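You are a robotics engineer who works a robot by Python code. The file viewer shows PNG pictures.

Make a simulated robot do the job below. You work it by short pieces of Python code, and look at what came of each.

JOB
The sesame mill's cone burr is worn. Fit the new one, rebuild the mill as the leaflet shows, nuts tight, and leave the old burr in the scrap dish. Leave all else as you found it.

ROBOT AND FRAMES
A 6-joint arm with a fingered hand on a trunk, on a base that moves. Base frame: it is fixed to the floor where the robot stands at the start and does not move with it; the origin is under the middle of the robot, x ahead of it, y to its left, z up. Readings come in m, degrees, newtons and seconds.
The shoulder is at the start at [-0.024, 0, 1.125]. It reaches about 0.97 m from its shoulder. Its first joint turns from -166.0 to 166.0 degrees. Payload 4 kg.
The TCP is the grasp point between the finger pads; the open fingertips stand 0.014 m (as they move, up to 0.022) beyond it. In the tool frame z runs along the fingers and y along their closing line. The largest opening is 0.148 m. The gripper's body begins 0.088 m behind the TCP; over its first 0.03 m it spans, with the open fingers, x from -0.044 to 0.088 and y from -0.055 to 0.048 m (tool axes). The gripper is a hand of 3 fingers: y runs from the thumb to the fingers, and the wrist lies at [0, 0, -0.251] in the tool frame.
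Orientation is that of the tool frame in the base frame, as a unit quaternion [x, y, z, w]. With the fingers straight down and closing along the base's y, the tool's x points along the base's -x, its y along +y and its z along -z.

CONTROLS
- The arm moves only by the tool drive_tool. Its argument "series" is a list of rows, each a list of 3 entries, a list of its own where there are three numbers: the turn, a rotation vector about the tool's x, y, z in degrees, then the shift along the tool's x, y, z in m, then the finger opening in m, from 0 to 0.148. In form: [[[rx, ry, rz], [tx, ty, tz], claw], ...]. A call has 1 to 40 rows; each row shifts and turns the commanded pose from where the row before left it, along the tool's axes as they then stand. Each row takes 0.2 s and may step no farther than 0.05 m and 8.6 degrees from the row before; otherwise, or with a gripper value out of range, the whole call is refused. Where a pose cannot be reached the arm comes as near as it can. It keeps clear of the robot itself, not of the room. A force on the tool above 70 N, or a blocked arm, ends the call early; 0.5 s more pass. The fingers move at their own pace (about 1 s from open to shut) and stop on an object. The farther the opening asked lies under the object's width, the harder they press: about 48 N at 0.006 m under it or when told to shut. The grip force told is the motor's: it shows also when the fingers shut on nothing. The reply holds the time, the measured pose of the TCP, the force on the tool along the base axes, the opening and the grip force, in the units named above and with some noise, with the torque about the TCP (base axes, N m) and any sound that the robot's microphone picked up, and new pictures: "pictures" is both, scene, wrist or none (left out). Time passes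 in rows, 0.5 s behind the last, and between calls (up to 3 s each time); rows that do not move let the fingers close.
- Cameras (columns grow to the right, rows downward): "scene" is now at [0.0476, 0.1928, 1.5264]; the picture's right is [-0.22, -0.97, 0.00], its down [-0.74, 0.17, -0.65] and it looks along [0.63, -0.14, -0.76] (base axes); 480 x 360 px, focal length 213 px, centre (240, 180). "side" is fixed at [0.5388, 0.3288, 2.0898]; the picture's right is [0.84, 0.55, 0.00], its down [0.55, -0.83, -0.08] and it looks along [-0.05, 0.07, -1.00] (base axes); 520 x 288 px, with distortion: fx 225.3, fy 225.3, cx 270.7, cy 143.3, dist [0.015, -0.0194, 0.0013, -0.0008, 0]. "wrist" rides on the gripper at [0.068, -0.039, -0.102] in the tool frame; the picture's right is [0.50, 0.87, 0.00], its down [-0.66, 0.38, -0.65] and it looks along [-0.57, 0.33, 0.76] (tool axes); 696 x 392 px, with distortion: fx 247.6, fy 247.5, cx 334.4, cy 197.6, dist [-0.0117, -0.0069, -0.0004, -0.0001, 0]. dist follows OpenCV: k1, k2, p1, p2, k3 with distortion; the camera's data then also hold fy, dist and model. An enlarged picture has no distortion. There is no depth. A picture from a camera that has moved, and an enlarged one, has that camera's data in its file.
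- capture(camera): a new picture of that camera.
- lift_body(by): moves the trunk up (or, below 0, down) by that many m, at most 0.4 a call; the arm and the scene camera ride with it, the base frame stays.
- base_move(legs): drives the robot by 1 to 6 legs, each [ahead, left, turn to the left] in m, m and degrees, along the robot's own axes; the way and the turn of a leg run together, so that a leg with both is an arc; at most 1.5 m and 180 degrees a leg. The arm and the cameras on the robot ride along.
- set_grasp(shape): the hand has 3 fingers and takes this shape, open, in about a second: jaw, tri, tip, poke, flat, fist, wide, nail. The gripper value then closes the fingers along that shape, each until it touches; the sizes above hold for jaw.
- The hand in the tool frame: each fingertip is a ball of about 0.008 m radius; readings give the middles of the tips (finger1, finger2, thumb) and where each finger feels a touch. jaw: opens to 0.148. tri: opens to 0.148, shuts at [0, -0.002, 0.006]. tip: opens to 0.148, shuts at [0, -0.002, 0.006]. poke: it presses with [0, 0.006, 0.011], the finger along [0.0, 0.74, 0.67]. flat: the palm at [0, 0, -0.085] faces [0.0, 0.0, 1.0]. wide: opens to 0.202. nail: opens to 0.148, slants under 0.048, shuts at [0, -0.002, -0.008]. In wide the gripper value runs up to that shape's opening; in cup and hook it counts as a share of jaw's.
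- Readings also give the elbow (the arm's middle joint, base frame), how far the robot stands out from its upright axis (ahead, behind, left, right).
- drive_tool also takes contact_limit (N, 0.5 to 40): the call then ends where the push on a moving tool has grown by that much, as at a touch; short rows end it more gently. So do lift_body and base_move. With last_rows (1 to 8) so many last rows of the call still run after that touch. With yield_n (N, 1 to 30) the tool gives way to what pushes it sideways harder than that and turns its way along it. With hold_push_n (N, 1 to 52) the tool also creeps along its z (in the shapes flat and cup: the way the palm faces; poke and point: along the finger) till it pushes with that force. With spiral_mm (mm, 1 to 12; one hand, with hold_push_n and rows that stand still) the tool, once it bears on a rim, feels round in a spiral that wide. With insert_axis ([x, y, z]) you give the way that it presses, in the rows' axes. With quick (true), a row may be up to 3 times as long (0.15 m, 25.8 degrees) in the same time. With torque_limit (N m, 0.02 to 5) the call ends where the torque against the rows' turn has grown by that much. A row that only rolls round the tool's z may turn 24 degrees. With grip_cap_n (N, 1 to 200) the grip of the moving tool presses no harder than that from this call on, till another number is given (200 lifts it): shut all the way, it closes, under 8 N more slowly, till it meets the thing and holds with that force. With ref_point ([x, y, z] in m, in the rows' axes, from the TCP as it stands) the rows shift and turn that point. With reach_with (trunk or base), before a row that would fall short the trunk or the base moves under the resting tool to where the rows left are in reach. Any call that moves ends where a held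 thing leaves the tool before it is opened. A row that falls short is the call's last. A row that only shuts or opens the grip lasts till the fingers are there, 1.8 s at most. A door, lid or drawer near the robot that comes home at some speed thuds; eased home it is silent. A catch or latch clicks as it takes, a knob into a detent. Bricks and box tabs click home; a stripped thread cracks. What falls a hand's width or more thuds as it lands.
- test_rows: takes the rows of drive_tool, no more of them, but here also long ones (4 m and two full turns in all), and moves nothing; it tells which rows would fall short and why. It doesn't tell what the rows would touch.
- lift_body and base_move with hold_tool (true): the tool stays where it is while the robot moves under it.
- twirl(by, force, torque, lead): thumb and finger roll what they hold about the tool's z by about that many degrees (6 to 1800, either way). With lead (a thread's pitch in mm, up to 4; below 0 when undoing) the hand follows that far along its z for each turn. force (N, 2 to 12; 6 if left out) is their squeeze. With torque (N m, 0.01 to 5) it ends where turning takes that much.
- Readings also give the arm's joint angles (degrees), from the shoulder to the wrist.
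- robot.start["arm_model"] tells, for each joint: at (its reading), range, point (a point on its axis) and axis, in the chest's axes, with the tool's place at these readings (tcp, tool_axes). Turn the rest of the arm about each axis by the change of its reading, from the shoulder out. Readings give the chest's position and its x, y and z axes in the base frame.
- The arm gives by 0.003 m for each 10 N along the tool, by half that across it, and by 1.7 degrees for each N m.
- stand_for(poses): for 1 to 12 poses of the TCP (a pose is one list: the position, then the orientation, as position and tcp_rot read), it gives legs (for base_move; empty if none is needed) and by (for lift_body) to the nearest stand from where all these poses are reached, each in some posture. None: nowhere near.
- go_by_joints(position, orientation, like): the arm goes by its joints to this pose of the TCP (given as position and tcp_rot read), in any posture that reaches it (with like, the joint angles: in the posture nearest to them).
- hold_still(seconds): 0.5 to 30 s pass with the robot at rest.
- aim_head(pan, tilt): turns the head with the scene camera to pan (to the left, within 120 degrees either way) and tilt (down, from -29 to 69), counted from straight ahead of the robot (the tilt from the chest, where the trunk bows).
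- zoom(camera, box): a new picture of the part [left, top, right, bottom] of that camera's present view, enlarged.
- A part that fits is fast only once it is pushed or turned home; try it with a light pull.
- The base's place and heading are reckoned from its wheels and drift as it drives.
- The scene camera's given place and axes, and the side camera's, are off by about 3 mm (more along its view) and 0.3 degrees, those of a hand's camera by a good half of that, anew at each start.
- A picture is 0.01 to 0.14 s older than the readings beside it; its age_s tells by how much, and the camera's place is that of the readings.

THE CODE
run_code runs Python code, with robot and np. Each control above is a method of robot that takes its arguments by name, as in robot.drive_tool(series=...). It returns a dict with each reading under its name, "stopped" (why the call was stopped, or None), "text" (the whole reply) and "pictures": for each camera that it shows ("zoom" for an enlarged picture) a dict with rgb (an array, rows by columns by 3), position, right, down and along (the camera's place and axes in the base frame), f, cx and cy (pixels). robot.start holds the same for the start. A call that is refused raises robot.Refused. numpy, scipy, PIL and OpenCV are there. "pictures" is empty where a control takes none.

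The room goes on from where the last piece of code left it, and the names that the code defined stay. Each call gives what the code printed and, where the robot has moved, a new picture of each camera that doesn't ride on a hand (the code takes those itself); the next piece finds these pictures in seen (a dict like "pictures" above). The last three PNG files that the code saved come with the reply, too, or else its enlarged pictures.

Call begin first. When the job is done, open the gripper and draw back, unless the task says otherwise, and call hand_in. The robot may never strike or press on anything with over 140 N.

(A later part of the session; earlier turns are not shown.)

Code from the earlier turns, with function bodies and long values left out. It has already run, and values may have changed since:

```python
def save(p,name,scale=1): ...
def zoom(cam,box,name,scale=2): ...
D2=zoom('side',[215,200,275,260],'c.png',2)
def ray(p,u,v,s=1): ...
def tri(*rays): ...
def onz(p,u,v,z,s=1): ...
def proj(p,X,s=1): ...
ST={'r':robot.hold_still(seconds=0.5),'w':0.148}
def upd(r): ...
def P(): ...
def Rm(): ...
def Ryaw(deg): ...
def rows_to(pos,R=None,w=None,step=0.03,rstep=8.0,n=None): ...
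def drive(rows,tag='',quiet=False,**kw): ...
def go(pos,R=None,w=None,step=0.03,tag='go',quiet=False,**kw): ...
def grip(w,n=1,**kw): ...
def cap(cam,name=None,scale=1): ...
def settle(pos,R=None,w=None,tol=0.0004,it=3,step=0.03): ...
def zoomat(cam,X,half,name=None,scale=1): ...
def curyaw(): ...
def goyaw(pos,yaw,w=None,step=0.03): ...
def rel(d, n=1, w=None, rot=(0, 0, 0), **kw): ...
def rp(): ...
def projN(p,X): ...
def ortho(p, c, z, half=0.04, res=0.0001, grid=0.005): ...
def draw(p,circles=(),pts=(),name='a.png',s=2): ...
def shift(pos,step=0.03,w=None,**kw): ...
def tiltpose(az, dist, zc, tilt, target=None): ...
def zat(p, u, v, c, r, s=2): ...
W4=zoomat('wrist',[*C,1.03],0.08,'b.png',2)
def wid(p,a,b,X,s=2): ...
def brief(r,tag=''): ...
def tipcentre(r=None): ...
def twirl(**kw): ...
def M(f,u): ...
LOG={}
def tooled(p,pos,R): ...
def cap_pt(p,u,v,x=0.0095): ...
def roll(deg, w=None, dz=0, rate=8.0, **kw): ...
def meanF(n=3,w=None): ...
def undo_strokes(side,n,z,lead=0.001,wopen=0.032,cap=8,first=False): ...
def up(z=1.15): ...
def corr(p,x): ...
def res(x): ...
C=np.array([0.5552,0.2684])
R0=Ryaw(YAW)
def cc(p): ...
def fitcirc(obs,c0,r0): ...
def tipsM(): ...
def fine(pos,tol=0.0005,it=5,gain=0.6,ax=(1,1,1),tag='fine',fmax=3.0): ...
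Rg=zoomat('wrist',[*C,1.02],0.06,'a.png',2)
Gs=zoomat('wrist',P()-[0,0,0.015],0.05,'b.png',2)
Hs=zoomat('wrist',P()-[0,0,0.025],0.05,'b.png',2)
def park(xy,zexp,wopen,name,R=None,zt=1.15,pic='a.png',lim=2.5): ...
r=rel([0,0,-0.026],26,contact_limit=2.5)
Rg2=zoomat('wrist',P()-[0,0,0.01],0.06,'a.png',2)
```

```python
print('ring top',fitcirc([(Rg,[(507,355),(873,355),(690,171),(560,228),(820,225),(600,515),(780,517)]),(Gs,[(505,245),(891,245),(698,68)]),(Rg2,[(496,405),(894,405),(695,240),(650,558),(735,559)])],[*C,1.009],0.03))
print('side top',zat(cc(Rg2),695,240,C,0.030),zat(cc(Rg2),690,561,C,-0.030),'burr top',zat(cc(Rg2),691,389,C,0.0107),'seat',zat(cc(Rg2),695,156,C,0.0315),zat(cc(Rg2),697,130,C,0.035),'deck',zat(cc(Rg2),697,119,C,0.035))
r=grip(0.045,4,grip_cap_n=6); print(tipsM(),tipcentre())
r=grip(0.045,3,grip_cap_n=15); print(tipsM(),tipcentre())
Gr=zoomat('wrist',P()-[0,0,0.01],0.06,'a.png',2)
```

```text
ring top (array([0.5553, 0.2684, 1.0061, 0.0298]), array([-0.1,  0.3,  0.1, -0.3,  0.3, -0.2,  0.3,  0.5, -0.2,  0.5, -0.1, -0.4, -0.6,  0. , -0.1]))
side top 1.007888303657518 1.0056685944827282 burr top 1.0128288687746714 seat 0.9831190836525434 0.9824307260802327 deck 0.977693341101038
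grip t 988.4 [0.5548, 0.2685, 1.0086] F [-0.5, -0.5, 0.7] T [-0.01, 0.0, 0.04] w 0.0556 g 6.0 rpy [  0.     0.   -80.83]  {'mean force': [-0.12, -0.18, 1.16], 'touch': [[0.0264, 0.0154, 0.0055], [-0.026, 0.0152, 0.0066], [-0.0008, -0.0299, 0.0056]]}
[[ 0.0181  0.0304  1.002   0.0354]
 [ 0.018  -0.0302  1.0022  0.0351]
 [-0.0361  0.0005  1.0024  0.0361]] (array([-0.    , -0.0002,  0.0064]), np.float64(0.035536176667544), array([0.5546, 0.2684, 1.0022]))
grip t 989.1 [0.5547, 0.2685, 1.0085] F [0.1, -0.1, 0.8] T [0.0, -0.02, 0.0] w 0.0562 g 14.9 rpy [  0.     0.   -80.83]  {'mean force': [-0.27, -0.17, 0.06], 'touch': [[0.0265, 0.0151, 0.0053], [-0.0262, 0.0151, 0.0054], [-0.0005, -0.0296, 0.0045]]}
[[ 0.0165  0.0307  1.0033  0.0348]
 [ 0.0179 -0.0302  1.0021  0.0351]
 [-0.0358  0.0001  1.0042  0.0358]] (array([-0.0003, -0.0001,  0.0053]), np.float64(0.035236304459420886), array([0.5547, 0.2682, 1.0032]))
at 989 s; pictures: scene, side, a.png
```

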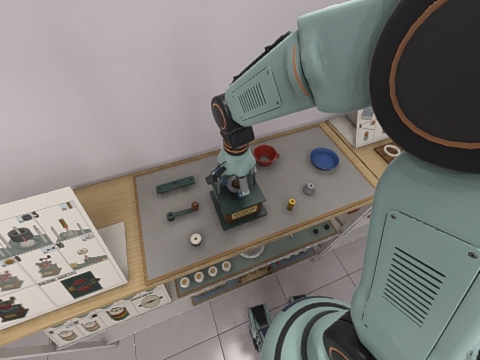

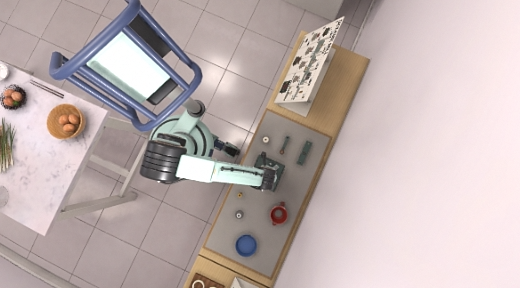

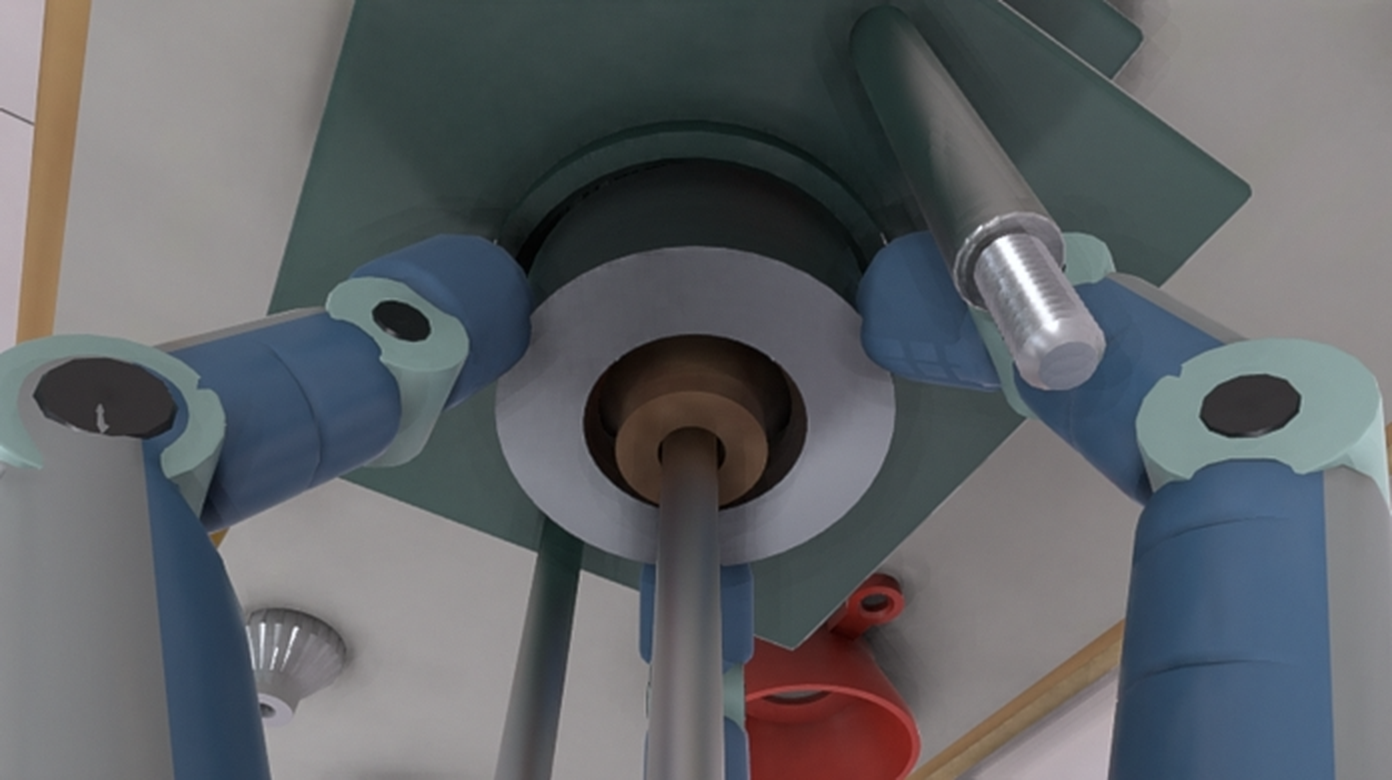

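```python
LOG['ring_grasp']=(P().copy(),Rm(),tipcentre())
r=grip(0.045,2,grip_cap_n=18)
r=rel([0,0,0.012],6,contact_limit=12); print(tipsM(),meanF())
Gr2=zoomat('wrist',P()-[0,0,0.01],0.06,'a.png',2)
brief(upd(robot.hold_still(seconds=5)))
Gr3=zoomat('wrist',P()-[0,0,0.01],0.06,'b.png',2)
```

```text
grip t 989.6 [0.5547, 0.2685, 1.0085] F [0.5, -0.3, 0.2] T [0.0, 0.02, 0.02] w 0.0562 g 18.4 rpy [  0.     0.   -80.83]  {'mean force': [-0.48, -0.05, 0.25], 'touch': [[0.0264, 0.015, 0.0046], [-0.0267, 0.0141, 0.006], [-0.0009, -0.0306, 0.0046]]}
 t 991.1 [0.5552, 0.2694, 1.0217] F [0.7, -0.3, -2.9] T [-0.02, -0.02, -0.01] w 0.0557 g 17.5 rpy [  0.     0.   -80.83]  {'touch': [[0.027, 0.016, 0.0051], [-0.0253, 0.0149, 0.0066], [-0.0016, -0.03, 0.0047]]}
[[ 0.0171  0.0315  1.0165  0.0359]
 [ 0.0169 -0.0295  1.016   0.034 ]
 [-0.0351  0.001   1.0174  0.0352]] [-0.15 -0.3  -2.77]
 t 996.8 [0.5553, 0.2694, 1.0215] F [-0.1, 1.0, -2.4] T [-0.02, -0.01, -0.06] w 0.056 g 18.0 rpy [  0.     0.   -80.83]  {'mean force': [0.06, -0.01, -2.58], 'touch': [[0.0256, 0.0147, 0.0052], [-0.0262, 0.0147, 0.0062], [-0.0006, -0.0303, 0.0049]]}
at 997 s; pictures: scene, side, a.png, b.png
```

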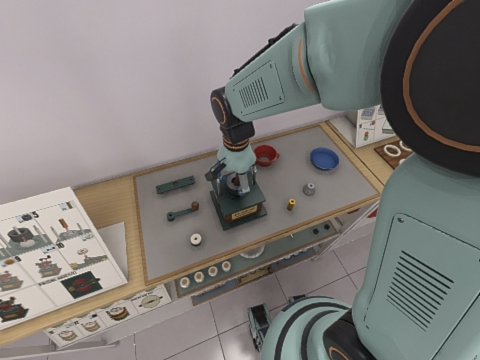

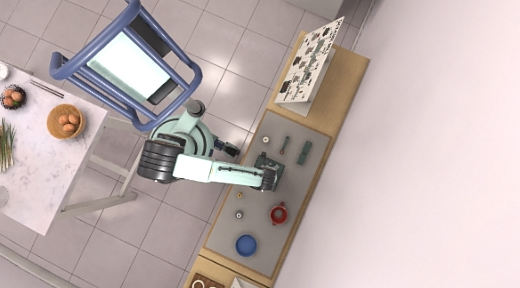

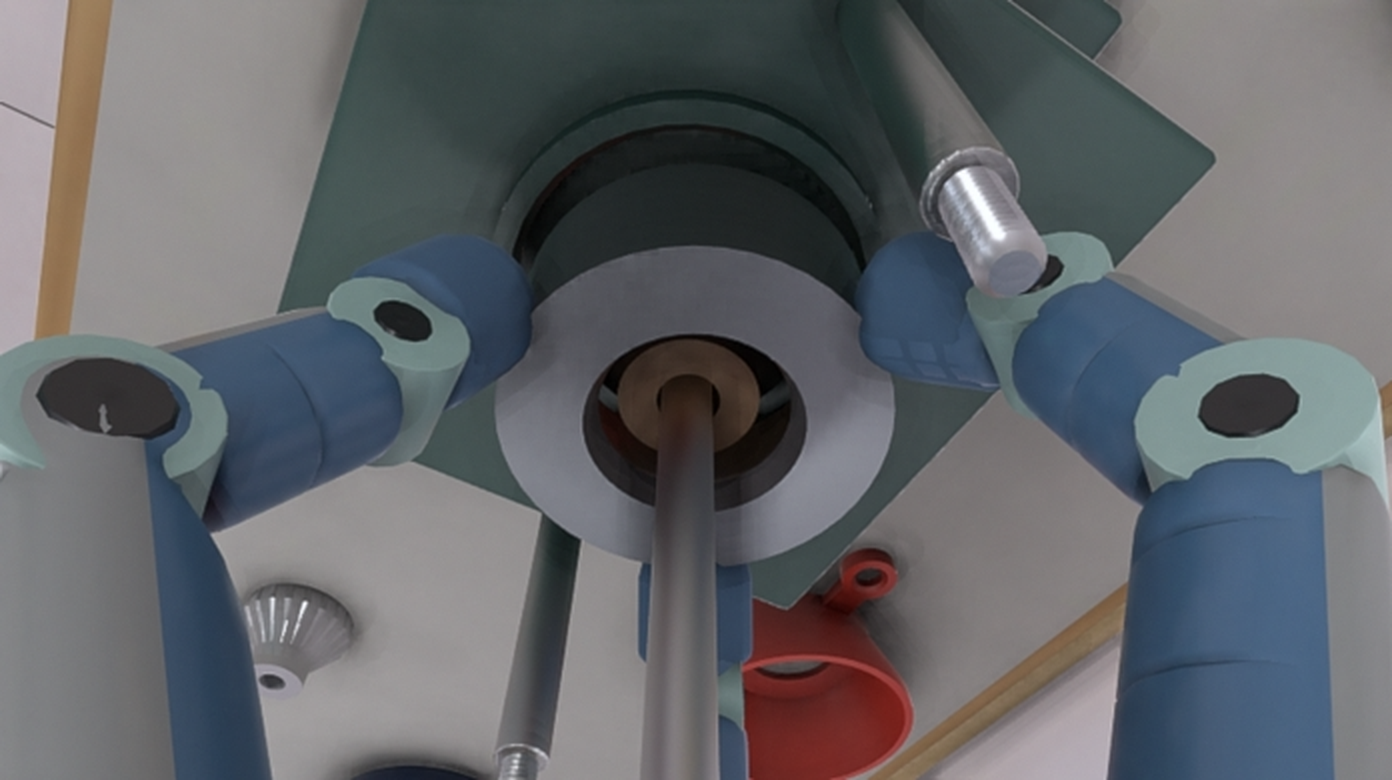

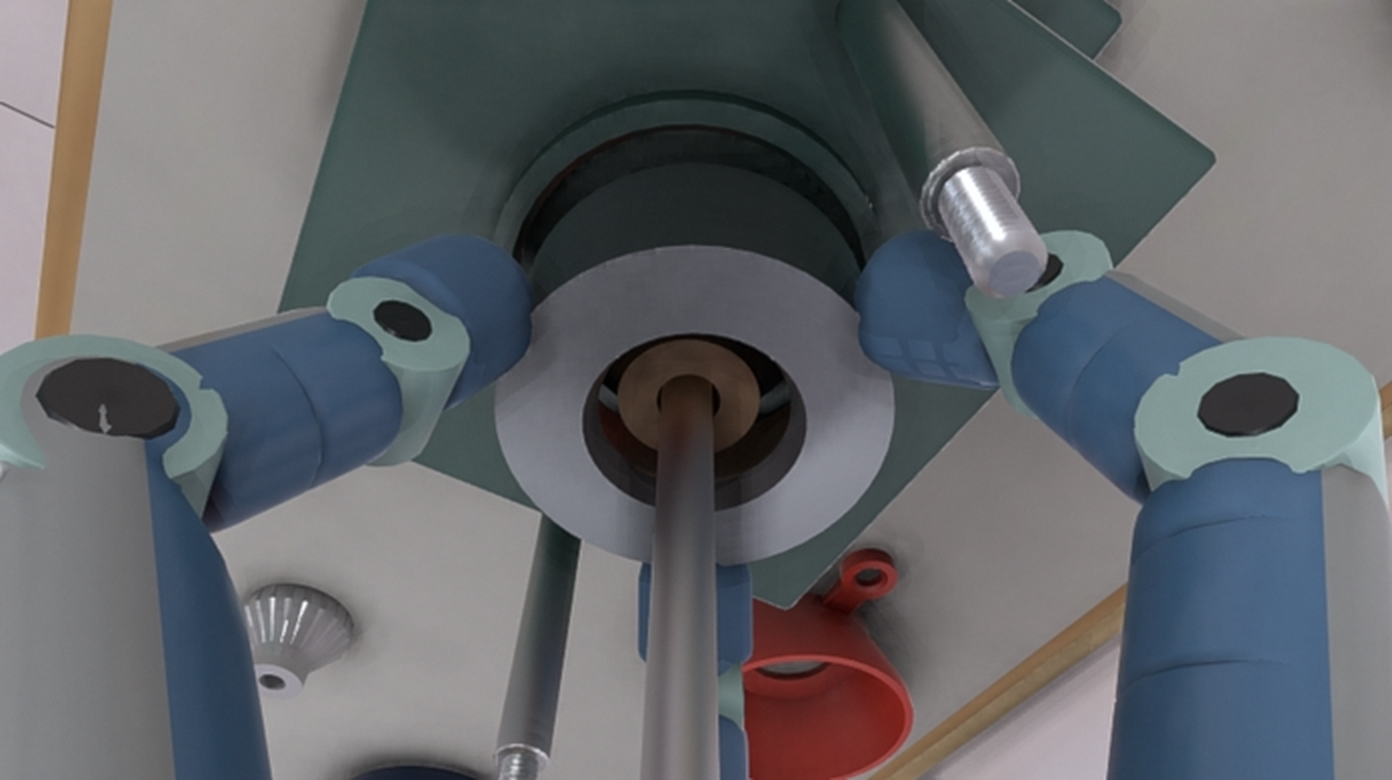

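```python
r=rel([0,0,0.128],11)
Hr=zoomat('wrist',P()-[0,0,0.01],0.06,'b.png',2)
if not r['stopped']:
    S_ring=M(0.035,-0.16)
    park(S_ring,0.921,0.076,'ring',zt=1.15,lim=2.5)
    zoomat('scene',[*C,1.0],0.06,'c.png',2)
```

```text
t 999.5 [0.554, 0.2678, 1.1487] F [-0.7, -0.2, -2.3] T [-0.01, 0.01, 0.01] w 0.0559 g 18.9 rpy [  0.     0.   -80.83]  {'touch': [[0.0264, 0.0139, 0.005], [-0.0258, 0.0153, 0.0049], [-0.0012, -0.0302, 0.0053]]}
 t 1009.6 [0.6133, 0.1164, 0.9183] F [0.2, 0.9, -2.9] T [0.03, 0.02, 0.01] w 0.0554 g 17.8 rpy [ -0.16   0.01 -80.59] STOP: stopped in row 16: the force on the tool changed by as much as was asked; the commanded pose now lies on the r {'touch': [[0.0261, 0.0138, 0.0052], [-0.0259, 0.0166, 0.0052], [-0.001, -0.0293, 0.0048]]}
rest force [-0.15  0.15 -2.41]
grip t 1011.5 [0.6133, 0.1164, 0.9183] F [0.1, -0.3, 0.0] T [-0.02, -0.03, 0.01] w 0.0761 g 0.1 rpy [  0.     0.   -80.59]  {'mean force': [-0.05, -0.12, -0.57]}
at 1012 s; pictures: scene, side, b.png, a.png, c.png
```

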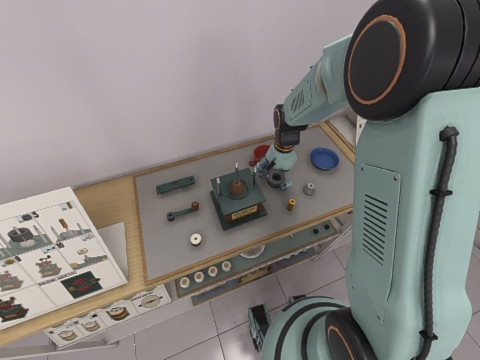

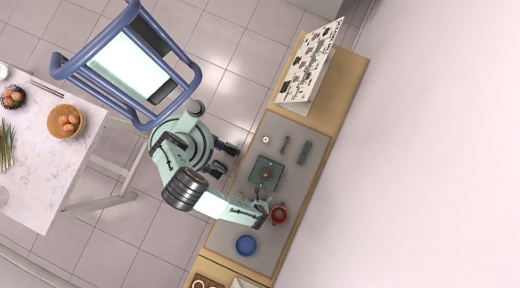

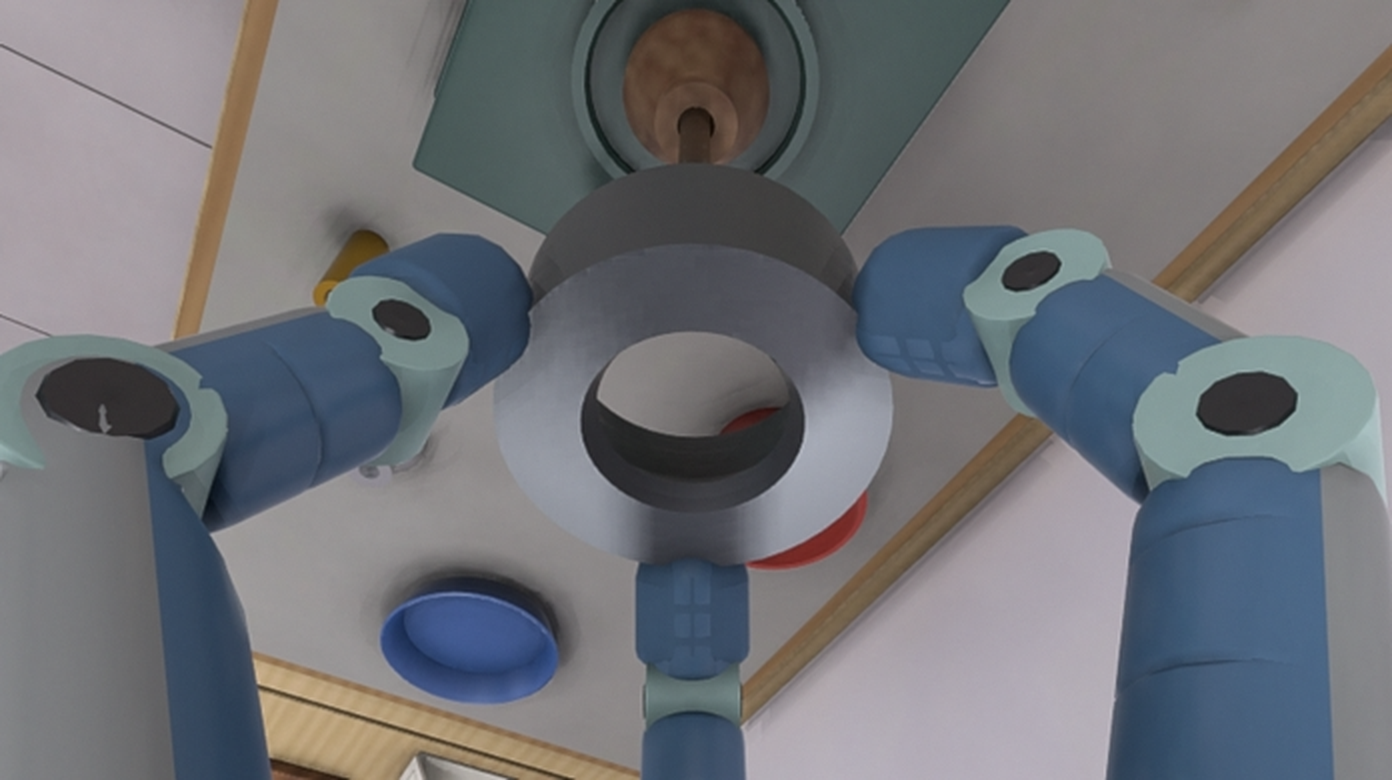

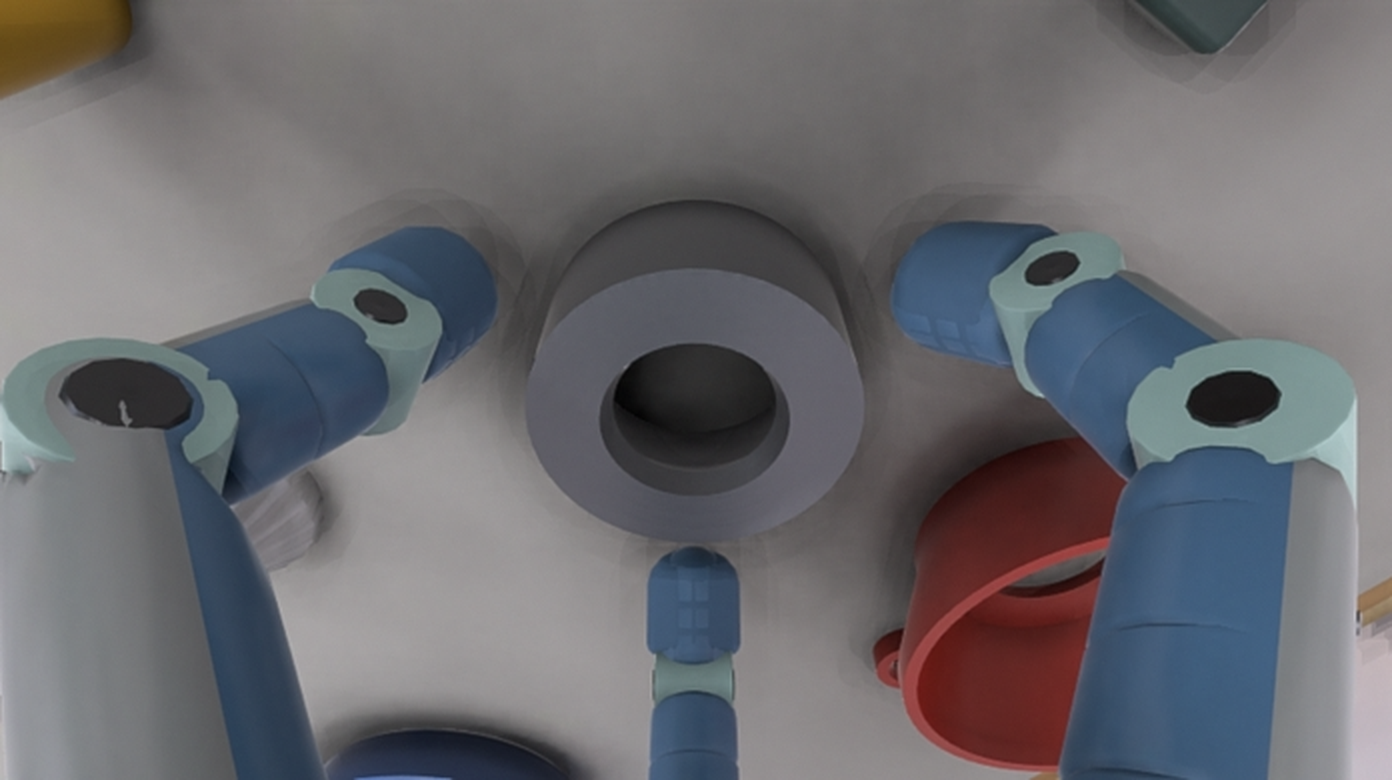

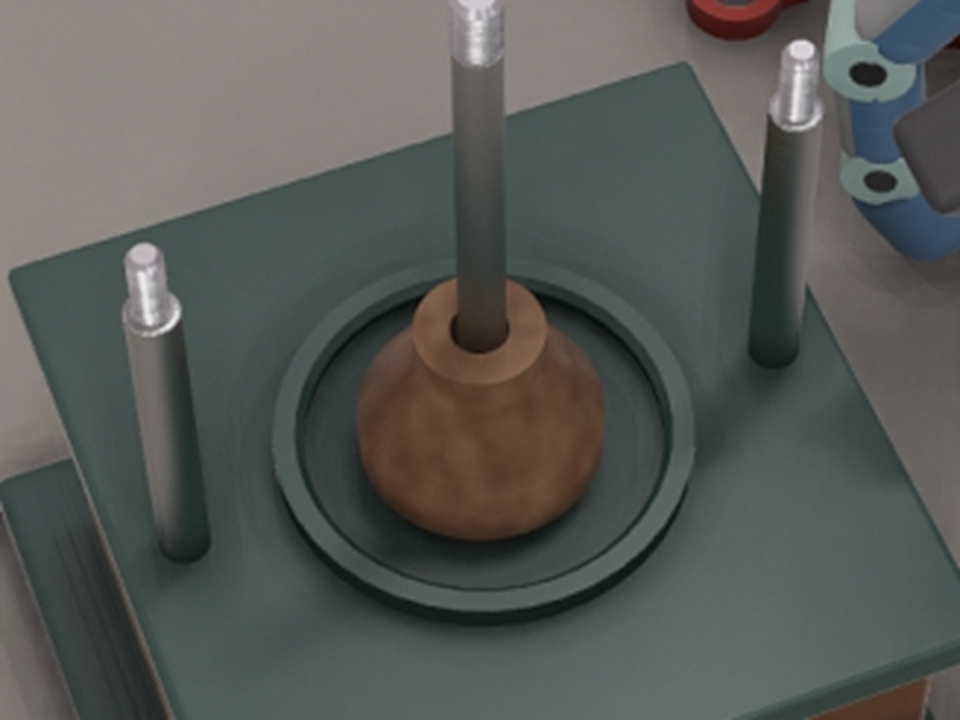

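```python
up()
go([*C,1.15],R0,0.036,quiet=True); shift([*C,1.125],quiet=True); fine([*C,1.12],tag=None)
shift([*C,1.035],step=0.012,contact_limit=3); fine([*C,1.03],it=4)
Ob=zoomat('wrist',[*C,1.0],0.045,'a.png',2)
shift([*C,1.0165],step=0.004,contact_limit=3); fine([*C,1.0162],it=4)
r=grip(0.0,3,grip_cap_n=6); print(tipsM(),tipcentre())
r=grip(0.0,2,grip_cap_n=12); print(tipsM(),tipcentre())
LOG['old_grasp']=(P().copy(),Rm(),tipcentre())
Go=zoomat('wrist',P()-[0,0,0.015],0.045,'b.png',2)
r=rel([0,0,0.03],10,contact_limit=8); print(tipsM(),meanF())
zoomat('scene',[*C,1.0],0.05,'c.png',2)
```

```text
t 1023.5 [0.5529, 0.2672, 1.0366] F [0.2, 0.0, 0.5] T [0.05, 0.02, -0.01] w 0.0355 g 0.1 rpy [  0.09   0.07 -81.4 ]  
fine t 1026.6 [0.5559, 0.2678, 1.0298] F [-0.7, 0.2, -0.1] T [-0.01, -0.01, 0.01] w 0.0355 g 0.1 rpy [  0.09   0.07 -81.4 ]  
 t 1027.8 [0.5549, 0.2695, 1.017] F [-0.5, -0.1, 0.5] T [0.05, 0.01, 0.04] w 0.0355 g 0.1 rpy [  0.09   0.07 -81.4 ]  
fine t 1028.3 [0.5551, 0.2686, 1.0159] F [0.0, -0.3, 0.0] T [0.0, -0.01, -0.02] w 0.0355 g 0.1 rpy [  0.09   0.07 -81.4 ]  
grip t 1029.8 [0.5546, 0.2686, 1.0156] F [-0.5, 0.5, -1.0] T [-0.02, 0.04, 0.02] w 0.0173 g 6.4 rpy [  0.09   0.07 -81.4 ]  {'mean force': [-0.41, -0.13, 0.11], 'touch': [[0.0092, 0.0053, 0.0054], [-0.009, 0.0059, 0.0048], [-0.0001, -0.0102, 0.0056]]}
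[[ 0.0083  0.0139  1.0098  0.0162]
 [ 0.0071 -0.0137  1.0103  0.0154]
 [-0.0164  0.0009  1.0096  0.0165]] (array([0.0002, 0.0001, 0.0057]), np.float64(0.01602468241255716), array([0.5547, 0.2688, 1.0099]))
grip t 1030.4 [0.5548, 0.2685, 1.0155] F [-2.7, -0.3, -0.4] T [0.01, 0.0, 0.01] w 0.0168 g 12.0 rpy [  0.09   0.07 -81.4 ]  {'mean force': [-0.79, -0.36, 0.23], 'touch': [[0.0089, 0.0065, 0.0051], [-0.0089, 0.0054, 0.0058], [0.0004, -0.0098, 0.0055]]}
[[ 0.0082  0.0143  1.0109  0.0165]
 [ 0.0073 -0.0138  1.0102  0.0156]
 [-0.0163  0.0008  1.0095  0.0163]] (array([0.0003, 0.0002, 0.0053]), np.float64(0.016115353993648558), array([0.555 , 0.2689, 1.0102]))
 t 1032.8 [0.5541, 0.2685, 1.0457] F [-0.3, -0.3, -1.5] T [0.0, -0.01, 0.02] w 0.017 g 12.2 rpy [  0.09   0.07 -81.4 ]  {'touch': [[0.0074, 0.0059, 0.0046], [-0.0094, 0.0054, 0.0051], [-0.002, -0.0103, 0.0058]]}
[[ 0.0053  0.0147  1.0405  0.0156]
 [ 0.0069 -0.014   1.0398  0.0156]
 [-0.0163  0.0003  1.0398  0.0163]] [-0.85  0.12 -2.09]
at 1034 s; pictures: scene, side, a.png, b.png, c.png
```

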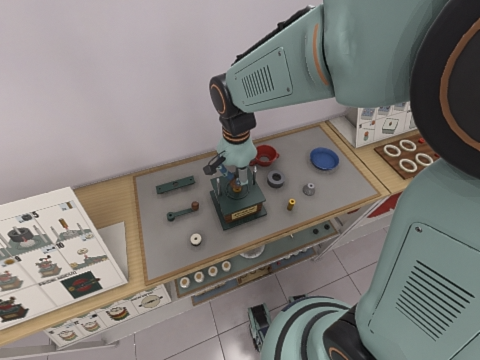

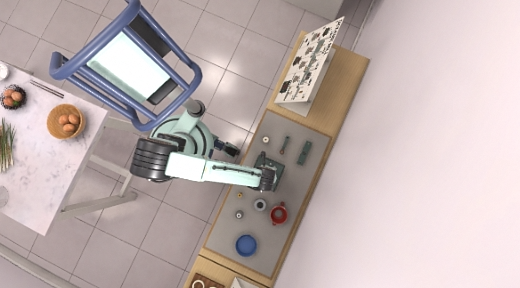

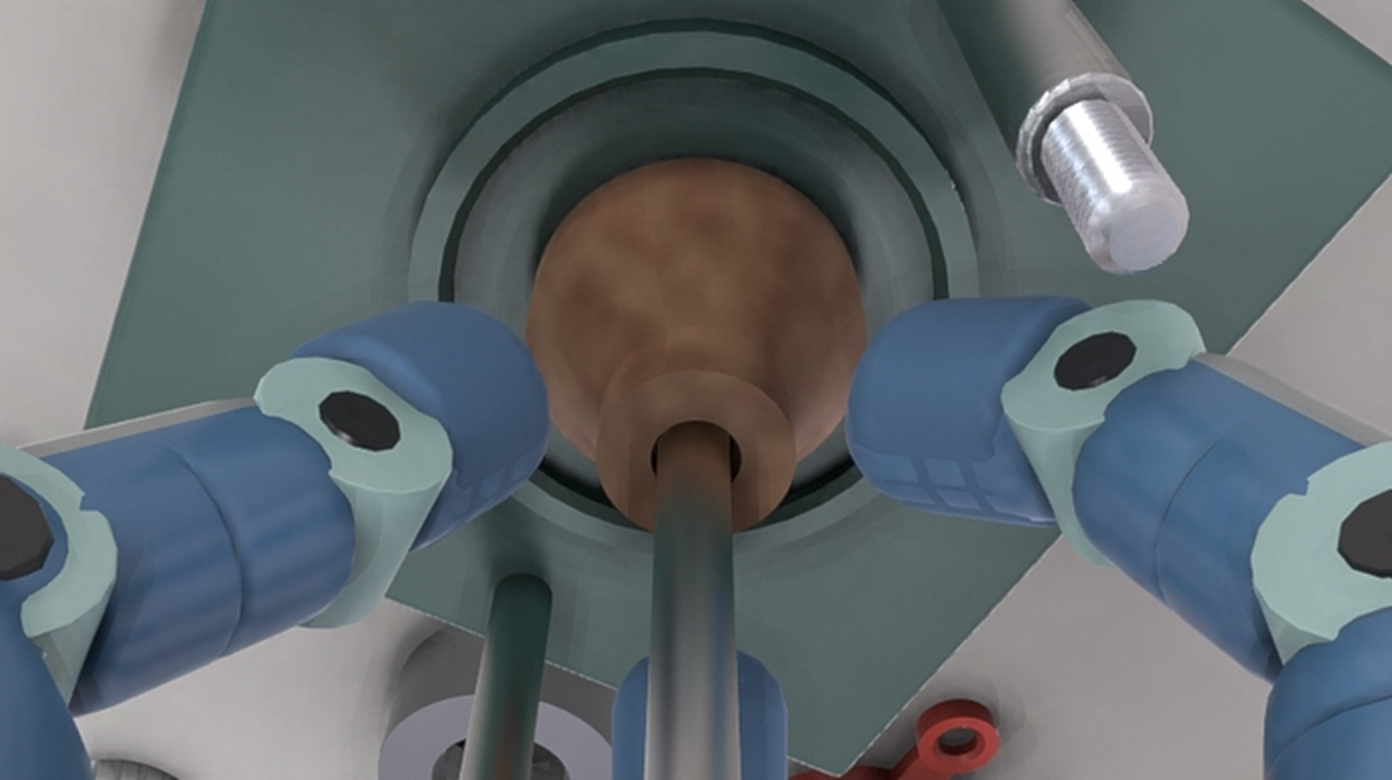

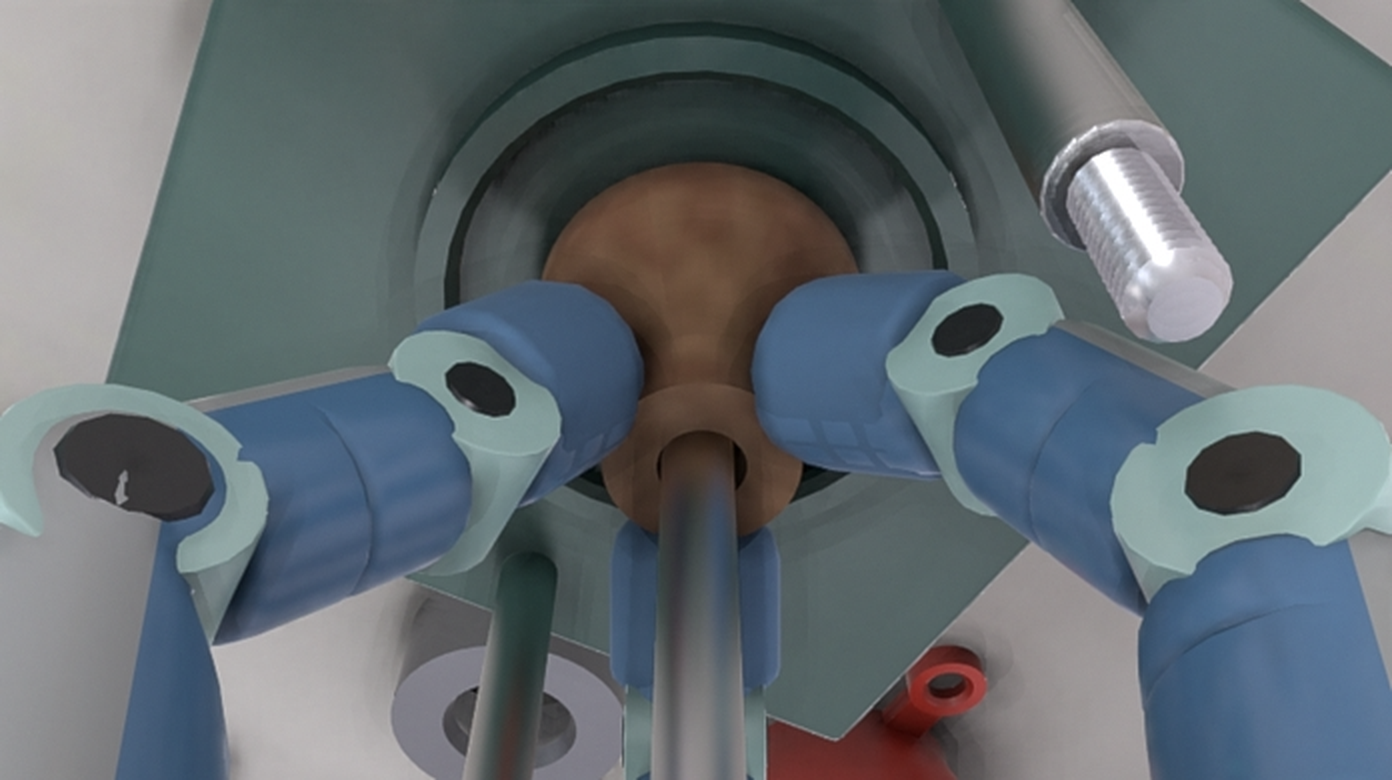

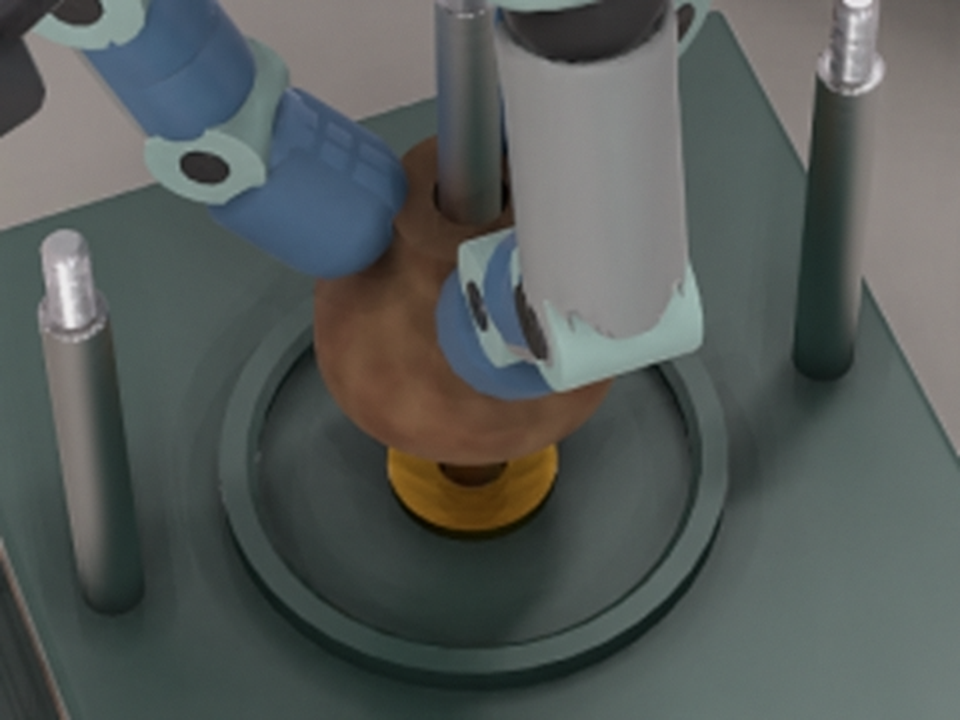

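```python
r=rel([-0.0004,0,0.105],21,contact_limit=6); print(meanF())
Ho=zoomat('wrist',P()-[0,0,0.015],0.045,'b.png',2)
dish=onz(D2,536,430,0.892,2)[:2]+[0.003,-0.002]; print(dish,onz(cc(Hr),469,646,0.912,2))
if not r['stopped']:
    go([*dish,1.15],R0,step=0.025,quiet=True)
    shift([*dish,0.97],step=0.025)
    Dp=zoomat('wrist',[*dish,0.91],0.07,'a.png',2)
    zoomat('scene',[*C,1.0],0.05,'c.png',2)
```

```text
t 1038.2 [0.554, 0.2672, 1.1532] F [-1.0, -1.2, -1.0] T [0.0, 0.0, 0.02] w 0.0176 g 12.4 rpy [  0.09   0.07 -81.4 ]  {'touch': [[0.008, 0.0066, 0.0051], [-0.0098, 0.0055, 0.0052], [-0.0025, -0.0094, 0.005]]}
[ 0.06 -0.12 -1.6 ]
[ 0.6701 -0.0939] [ 0.662  -0.0806  0.912 ]
 t 1044.7 [0.6719, -0.0948, 0.9693] F [0.6, -0.3, -0.5] T [0.01, 0.01, 0.02] w 0.0163 g 11.8 rpy [ -0.24   0.1  -80.59]  {'touch': [[0.0081, 0.0076, 0.0051], [-0.0101, 0.0052, 0.0045], [-0.0018, -0.0103, 0.0051]]}
at 1045 s; pictures: scene, side, b.png, a.png, c.png
```

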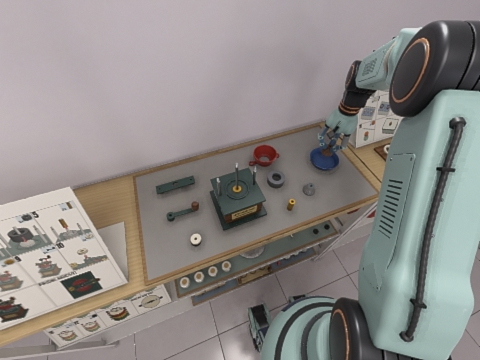

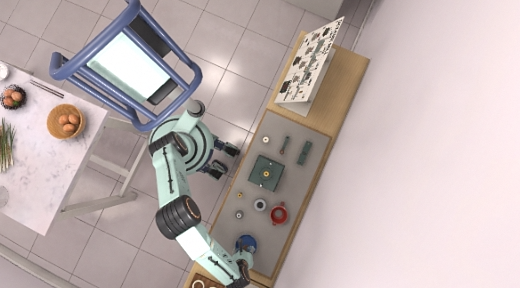

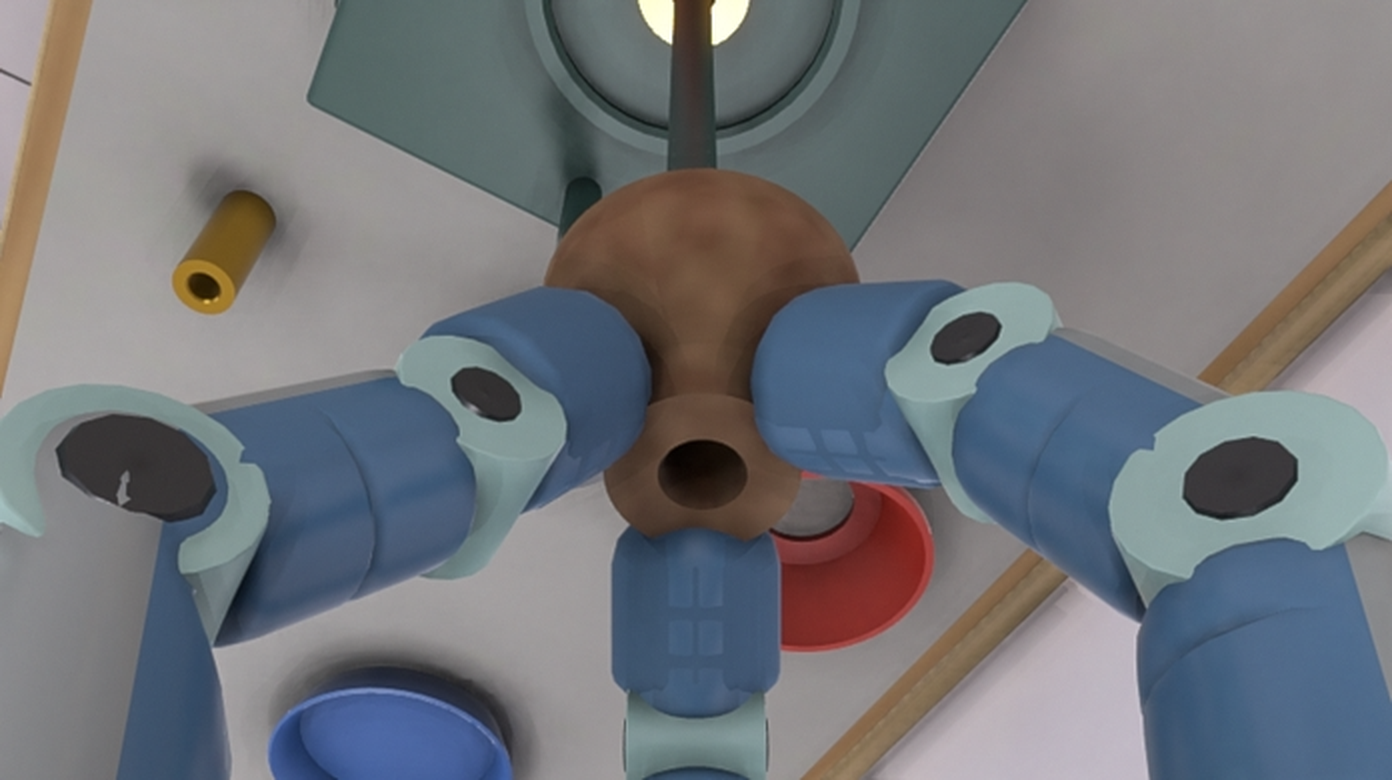

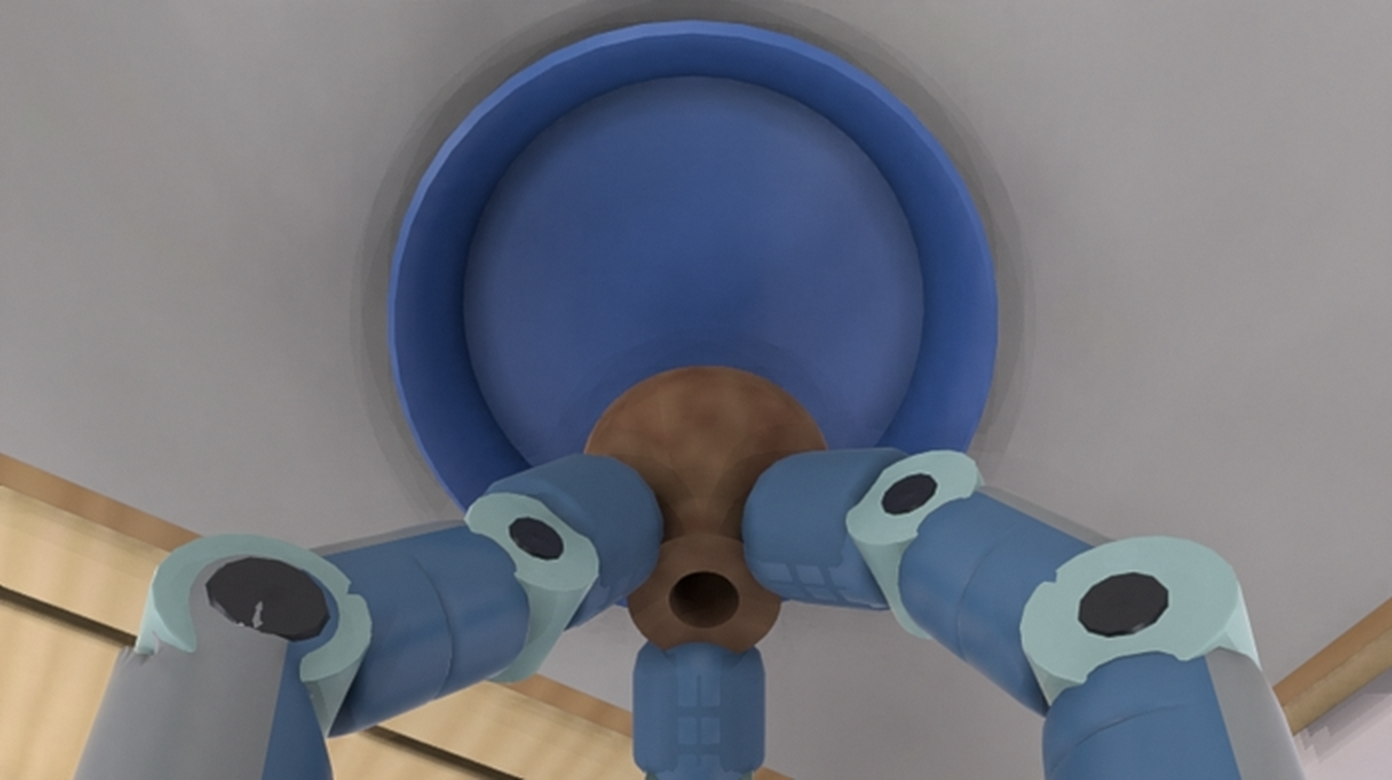

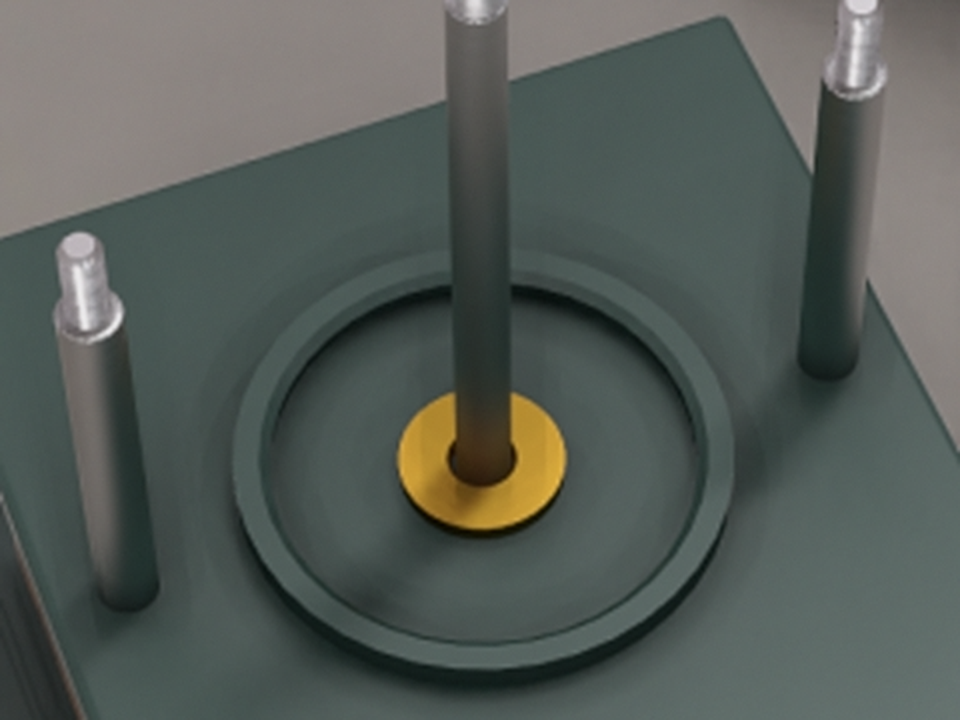

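```python
a,b,c_=[onz(cc(Dp),*uv,0.893,2) for uv in [(464,300),(923,300),(694,76)]]
A=2*np.array([b[:2]-a[:2],c_[:2]-a[:2]]); dc=np.linalg.solve(A,[b[:2]@b[:2]-a[:2]@a[:2],c_[:2]@c_[:2]-a[:2]@a[:2]]); print(dc,np.linalg.norm(a[:2]-dc))
shift([*dc,0.945],step=0.01,contact_limit=3)
r=rel([0,0,-0.026],26,contact_limit=2.0); print(meanF())
if r['stopped']:
    grip(0.036,2)
    zoomat('wrist',P()-[0,0,0.02],0.07,'a.png',2)
    up(1.02)
    NB=np.array([0.5559,0.0121])
    shift([*NB,1.02],quiet=True); shift([*NB,0.96],quiet=True); fine([*NB,0.955],it=3)
    NBp=zoomat('wrist',[*NB,0.91],0.04,'b.png',2)
```

```text
[ 0.6666 -0.0904] 0.04390521577659981
 t 1046.2 [0.6668, -0.0906, 0.9449] F [-0.4, 0.1, -2.0] T [-0.03, 0.02, 0.0] w 0.0161 g 11.7 rpy [ -0.24   0.1  -80.59]  {'touch': [[0.0086, 0.0073, 0.0053], [-0.0104, 0.0072, 0.0047], [-0.002, -0.009, 0.0057]]}
 t 1050.7 [0.6681, -0.0904, 0.9264] F [-0.1, 0.0, -0.8] T [-0.01, 0.0, 0.01] w 0.0171 g 11.3 rpy [ -0.24   0.1  -80.59] STOP: stopped in row 20: the force on the tool changed by as much as was asked; the commanded pose now lies on the r {'touch': [[0.0079, 0.0074, 0.0039], [-0.0101, 0.0063, 0.0055], [-0.0027, -0.0092, 0.0047]]}
[0.43 0.28 0.07]
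grip t 1053.0 [0.6681, -0.0904, 0.9264] F [0.1, -0.1, 0.7] T [-0.01, -0.01, 0.02] w 0.0365 g 0.1 rpy [ -0.24   0.1  -80.59]  {'mean force': [0.05, 0.33, 0.16]}
fine t 1059.1 [0.5559, 0.0108, 0.9557] F [-0.5, 0.6, -0.2] T [0.03, -0.01, 0.01] w 0.0365 g 0.2 rpy [ -0.15   0.17 -80.67]
at 1059 s; pictures: scene, side, a.png, b.png
```

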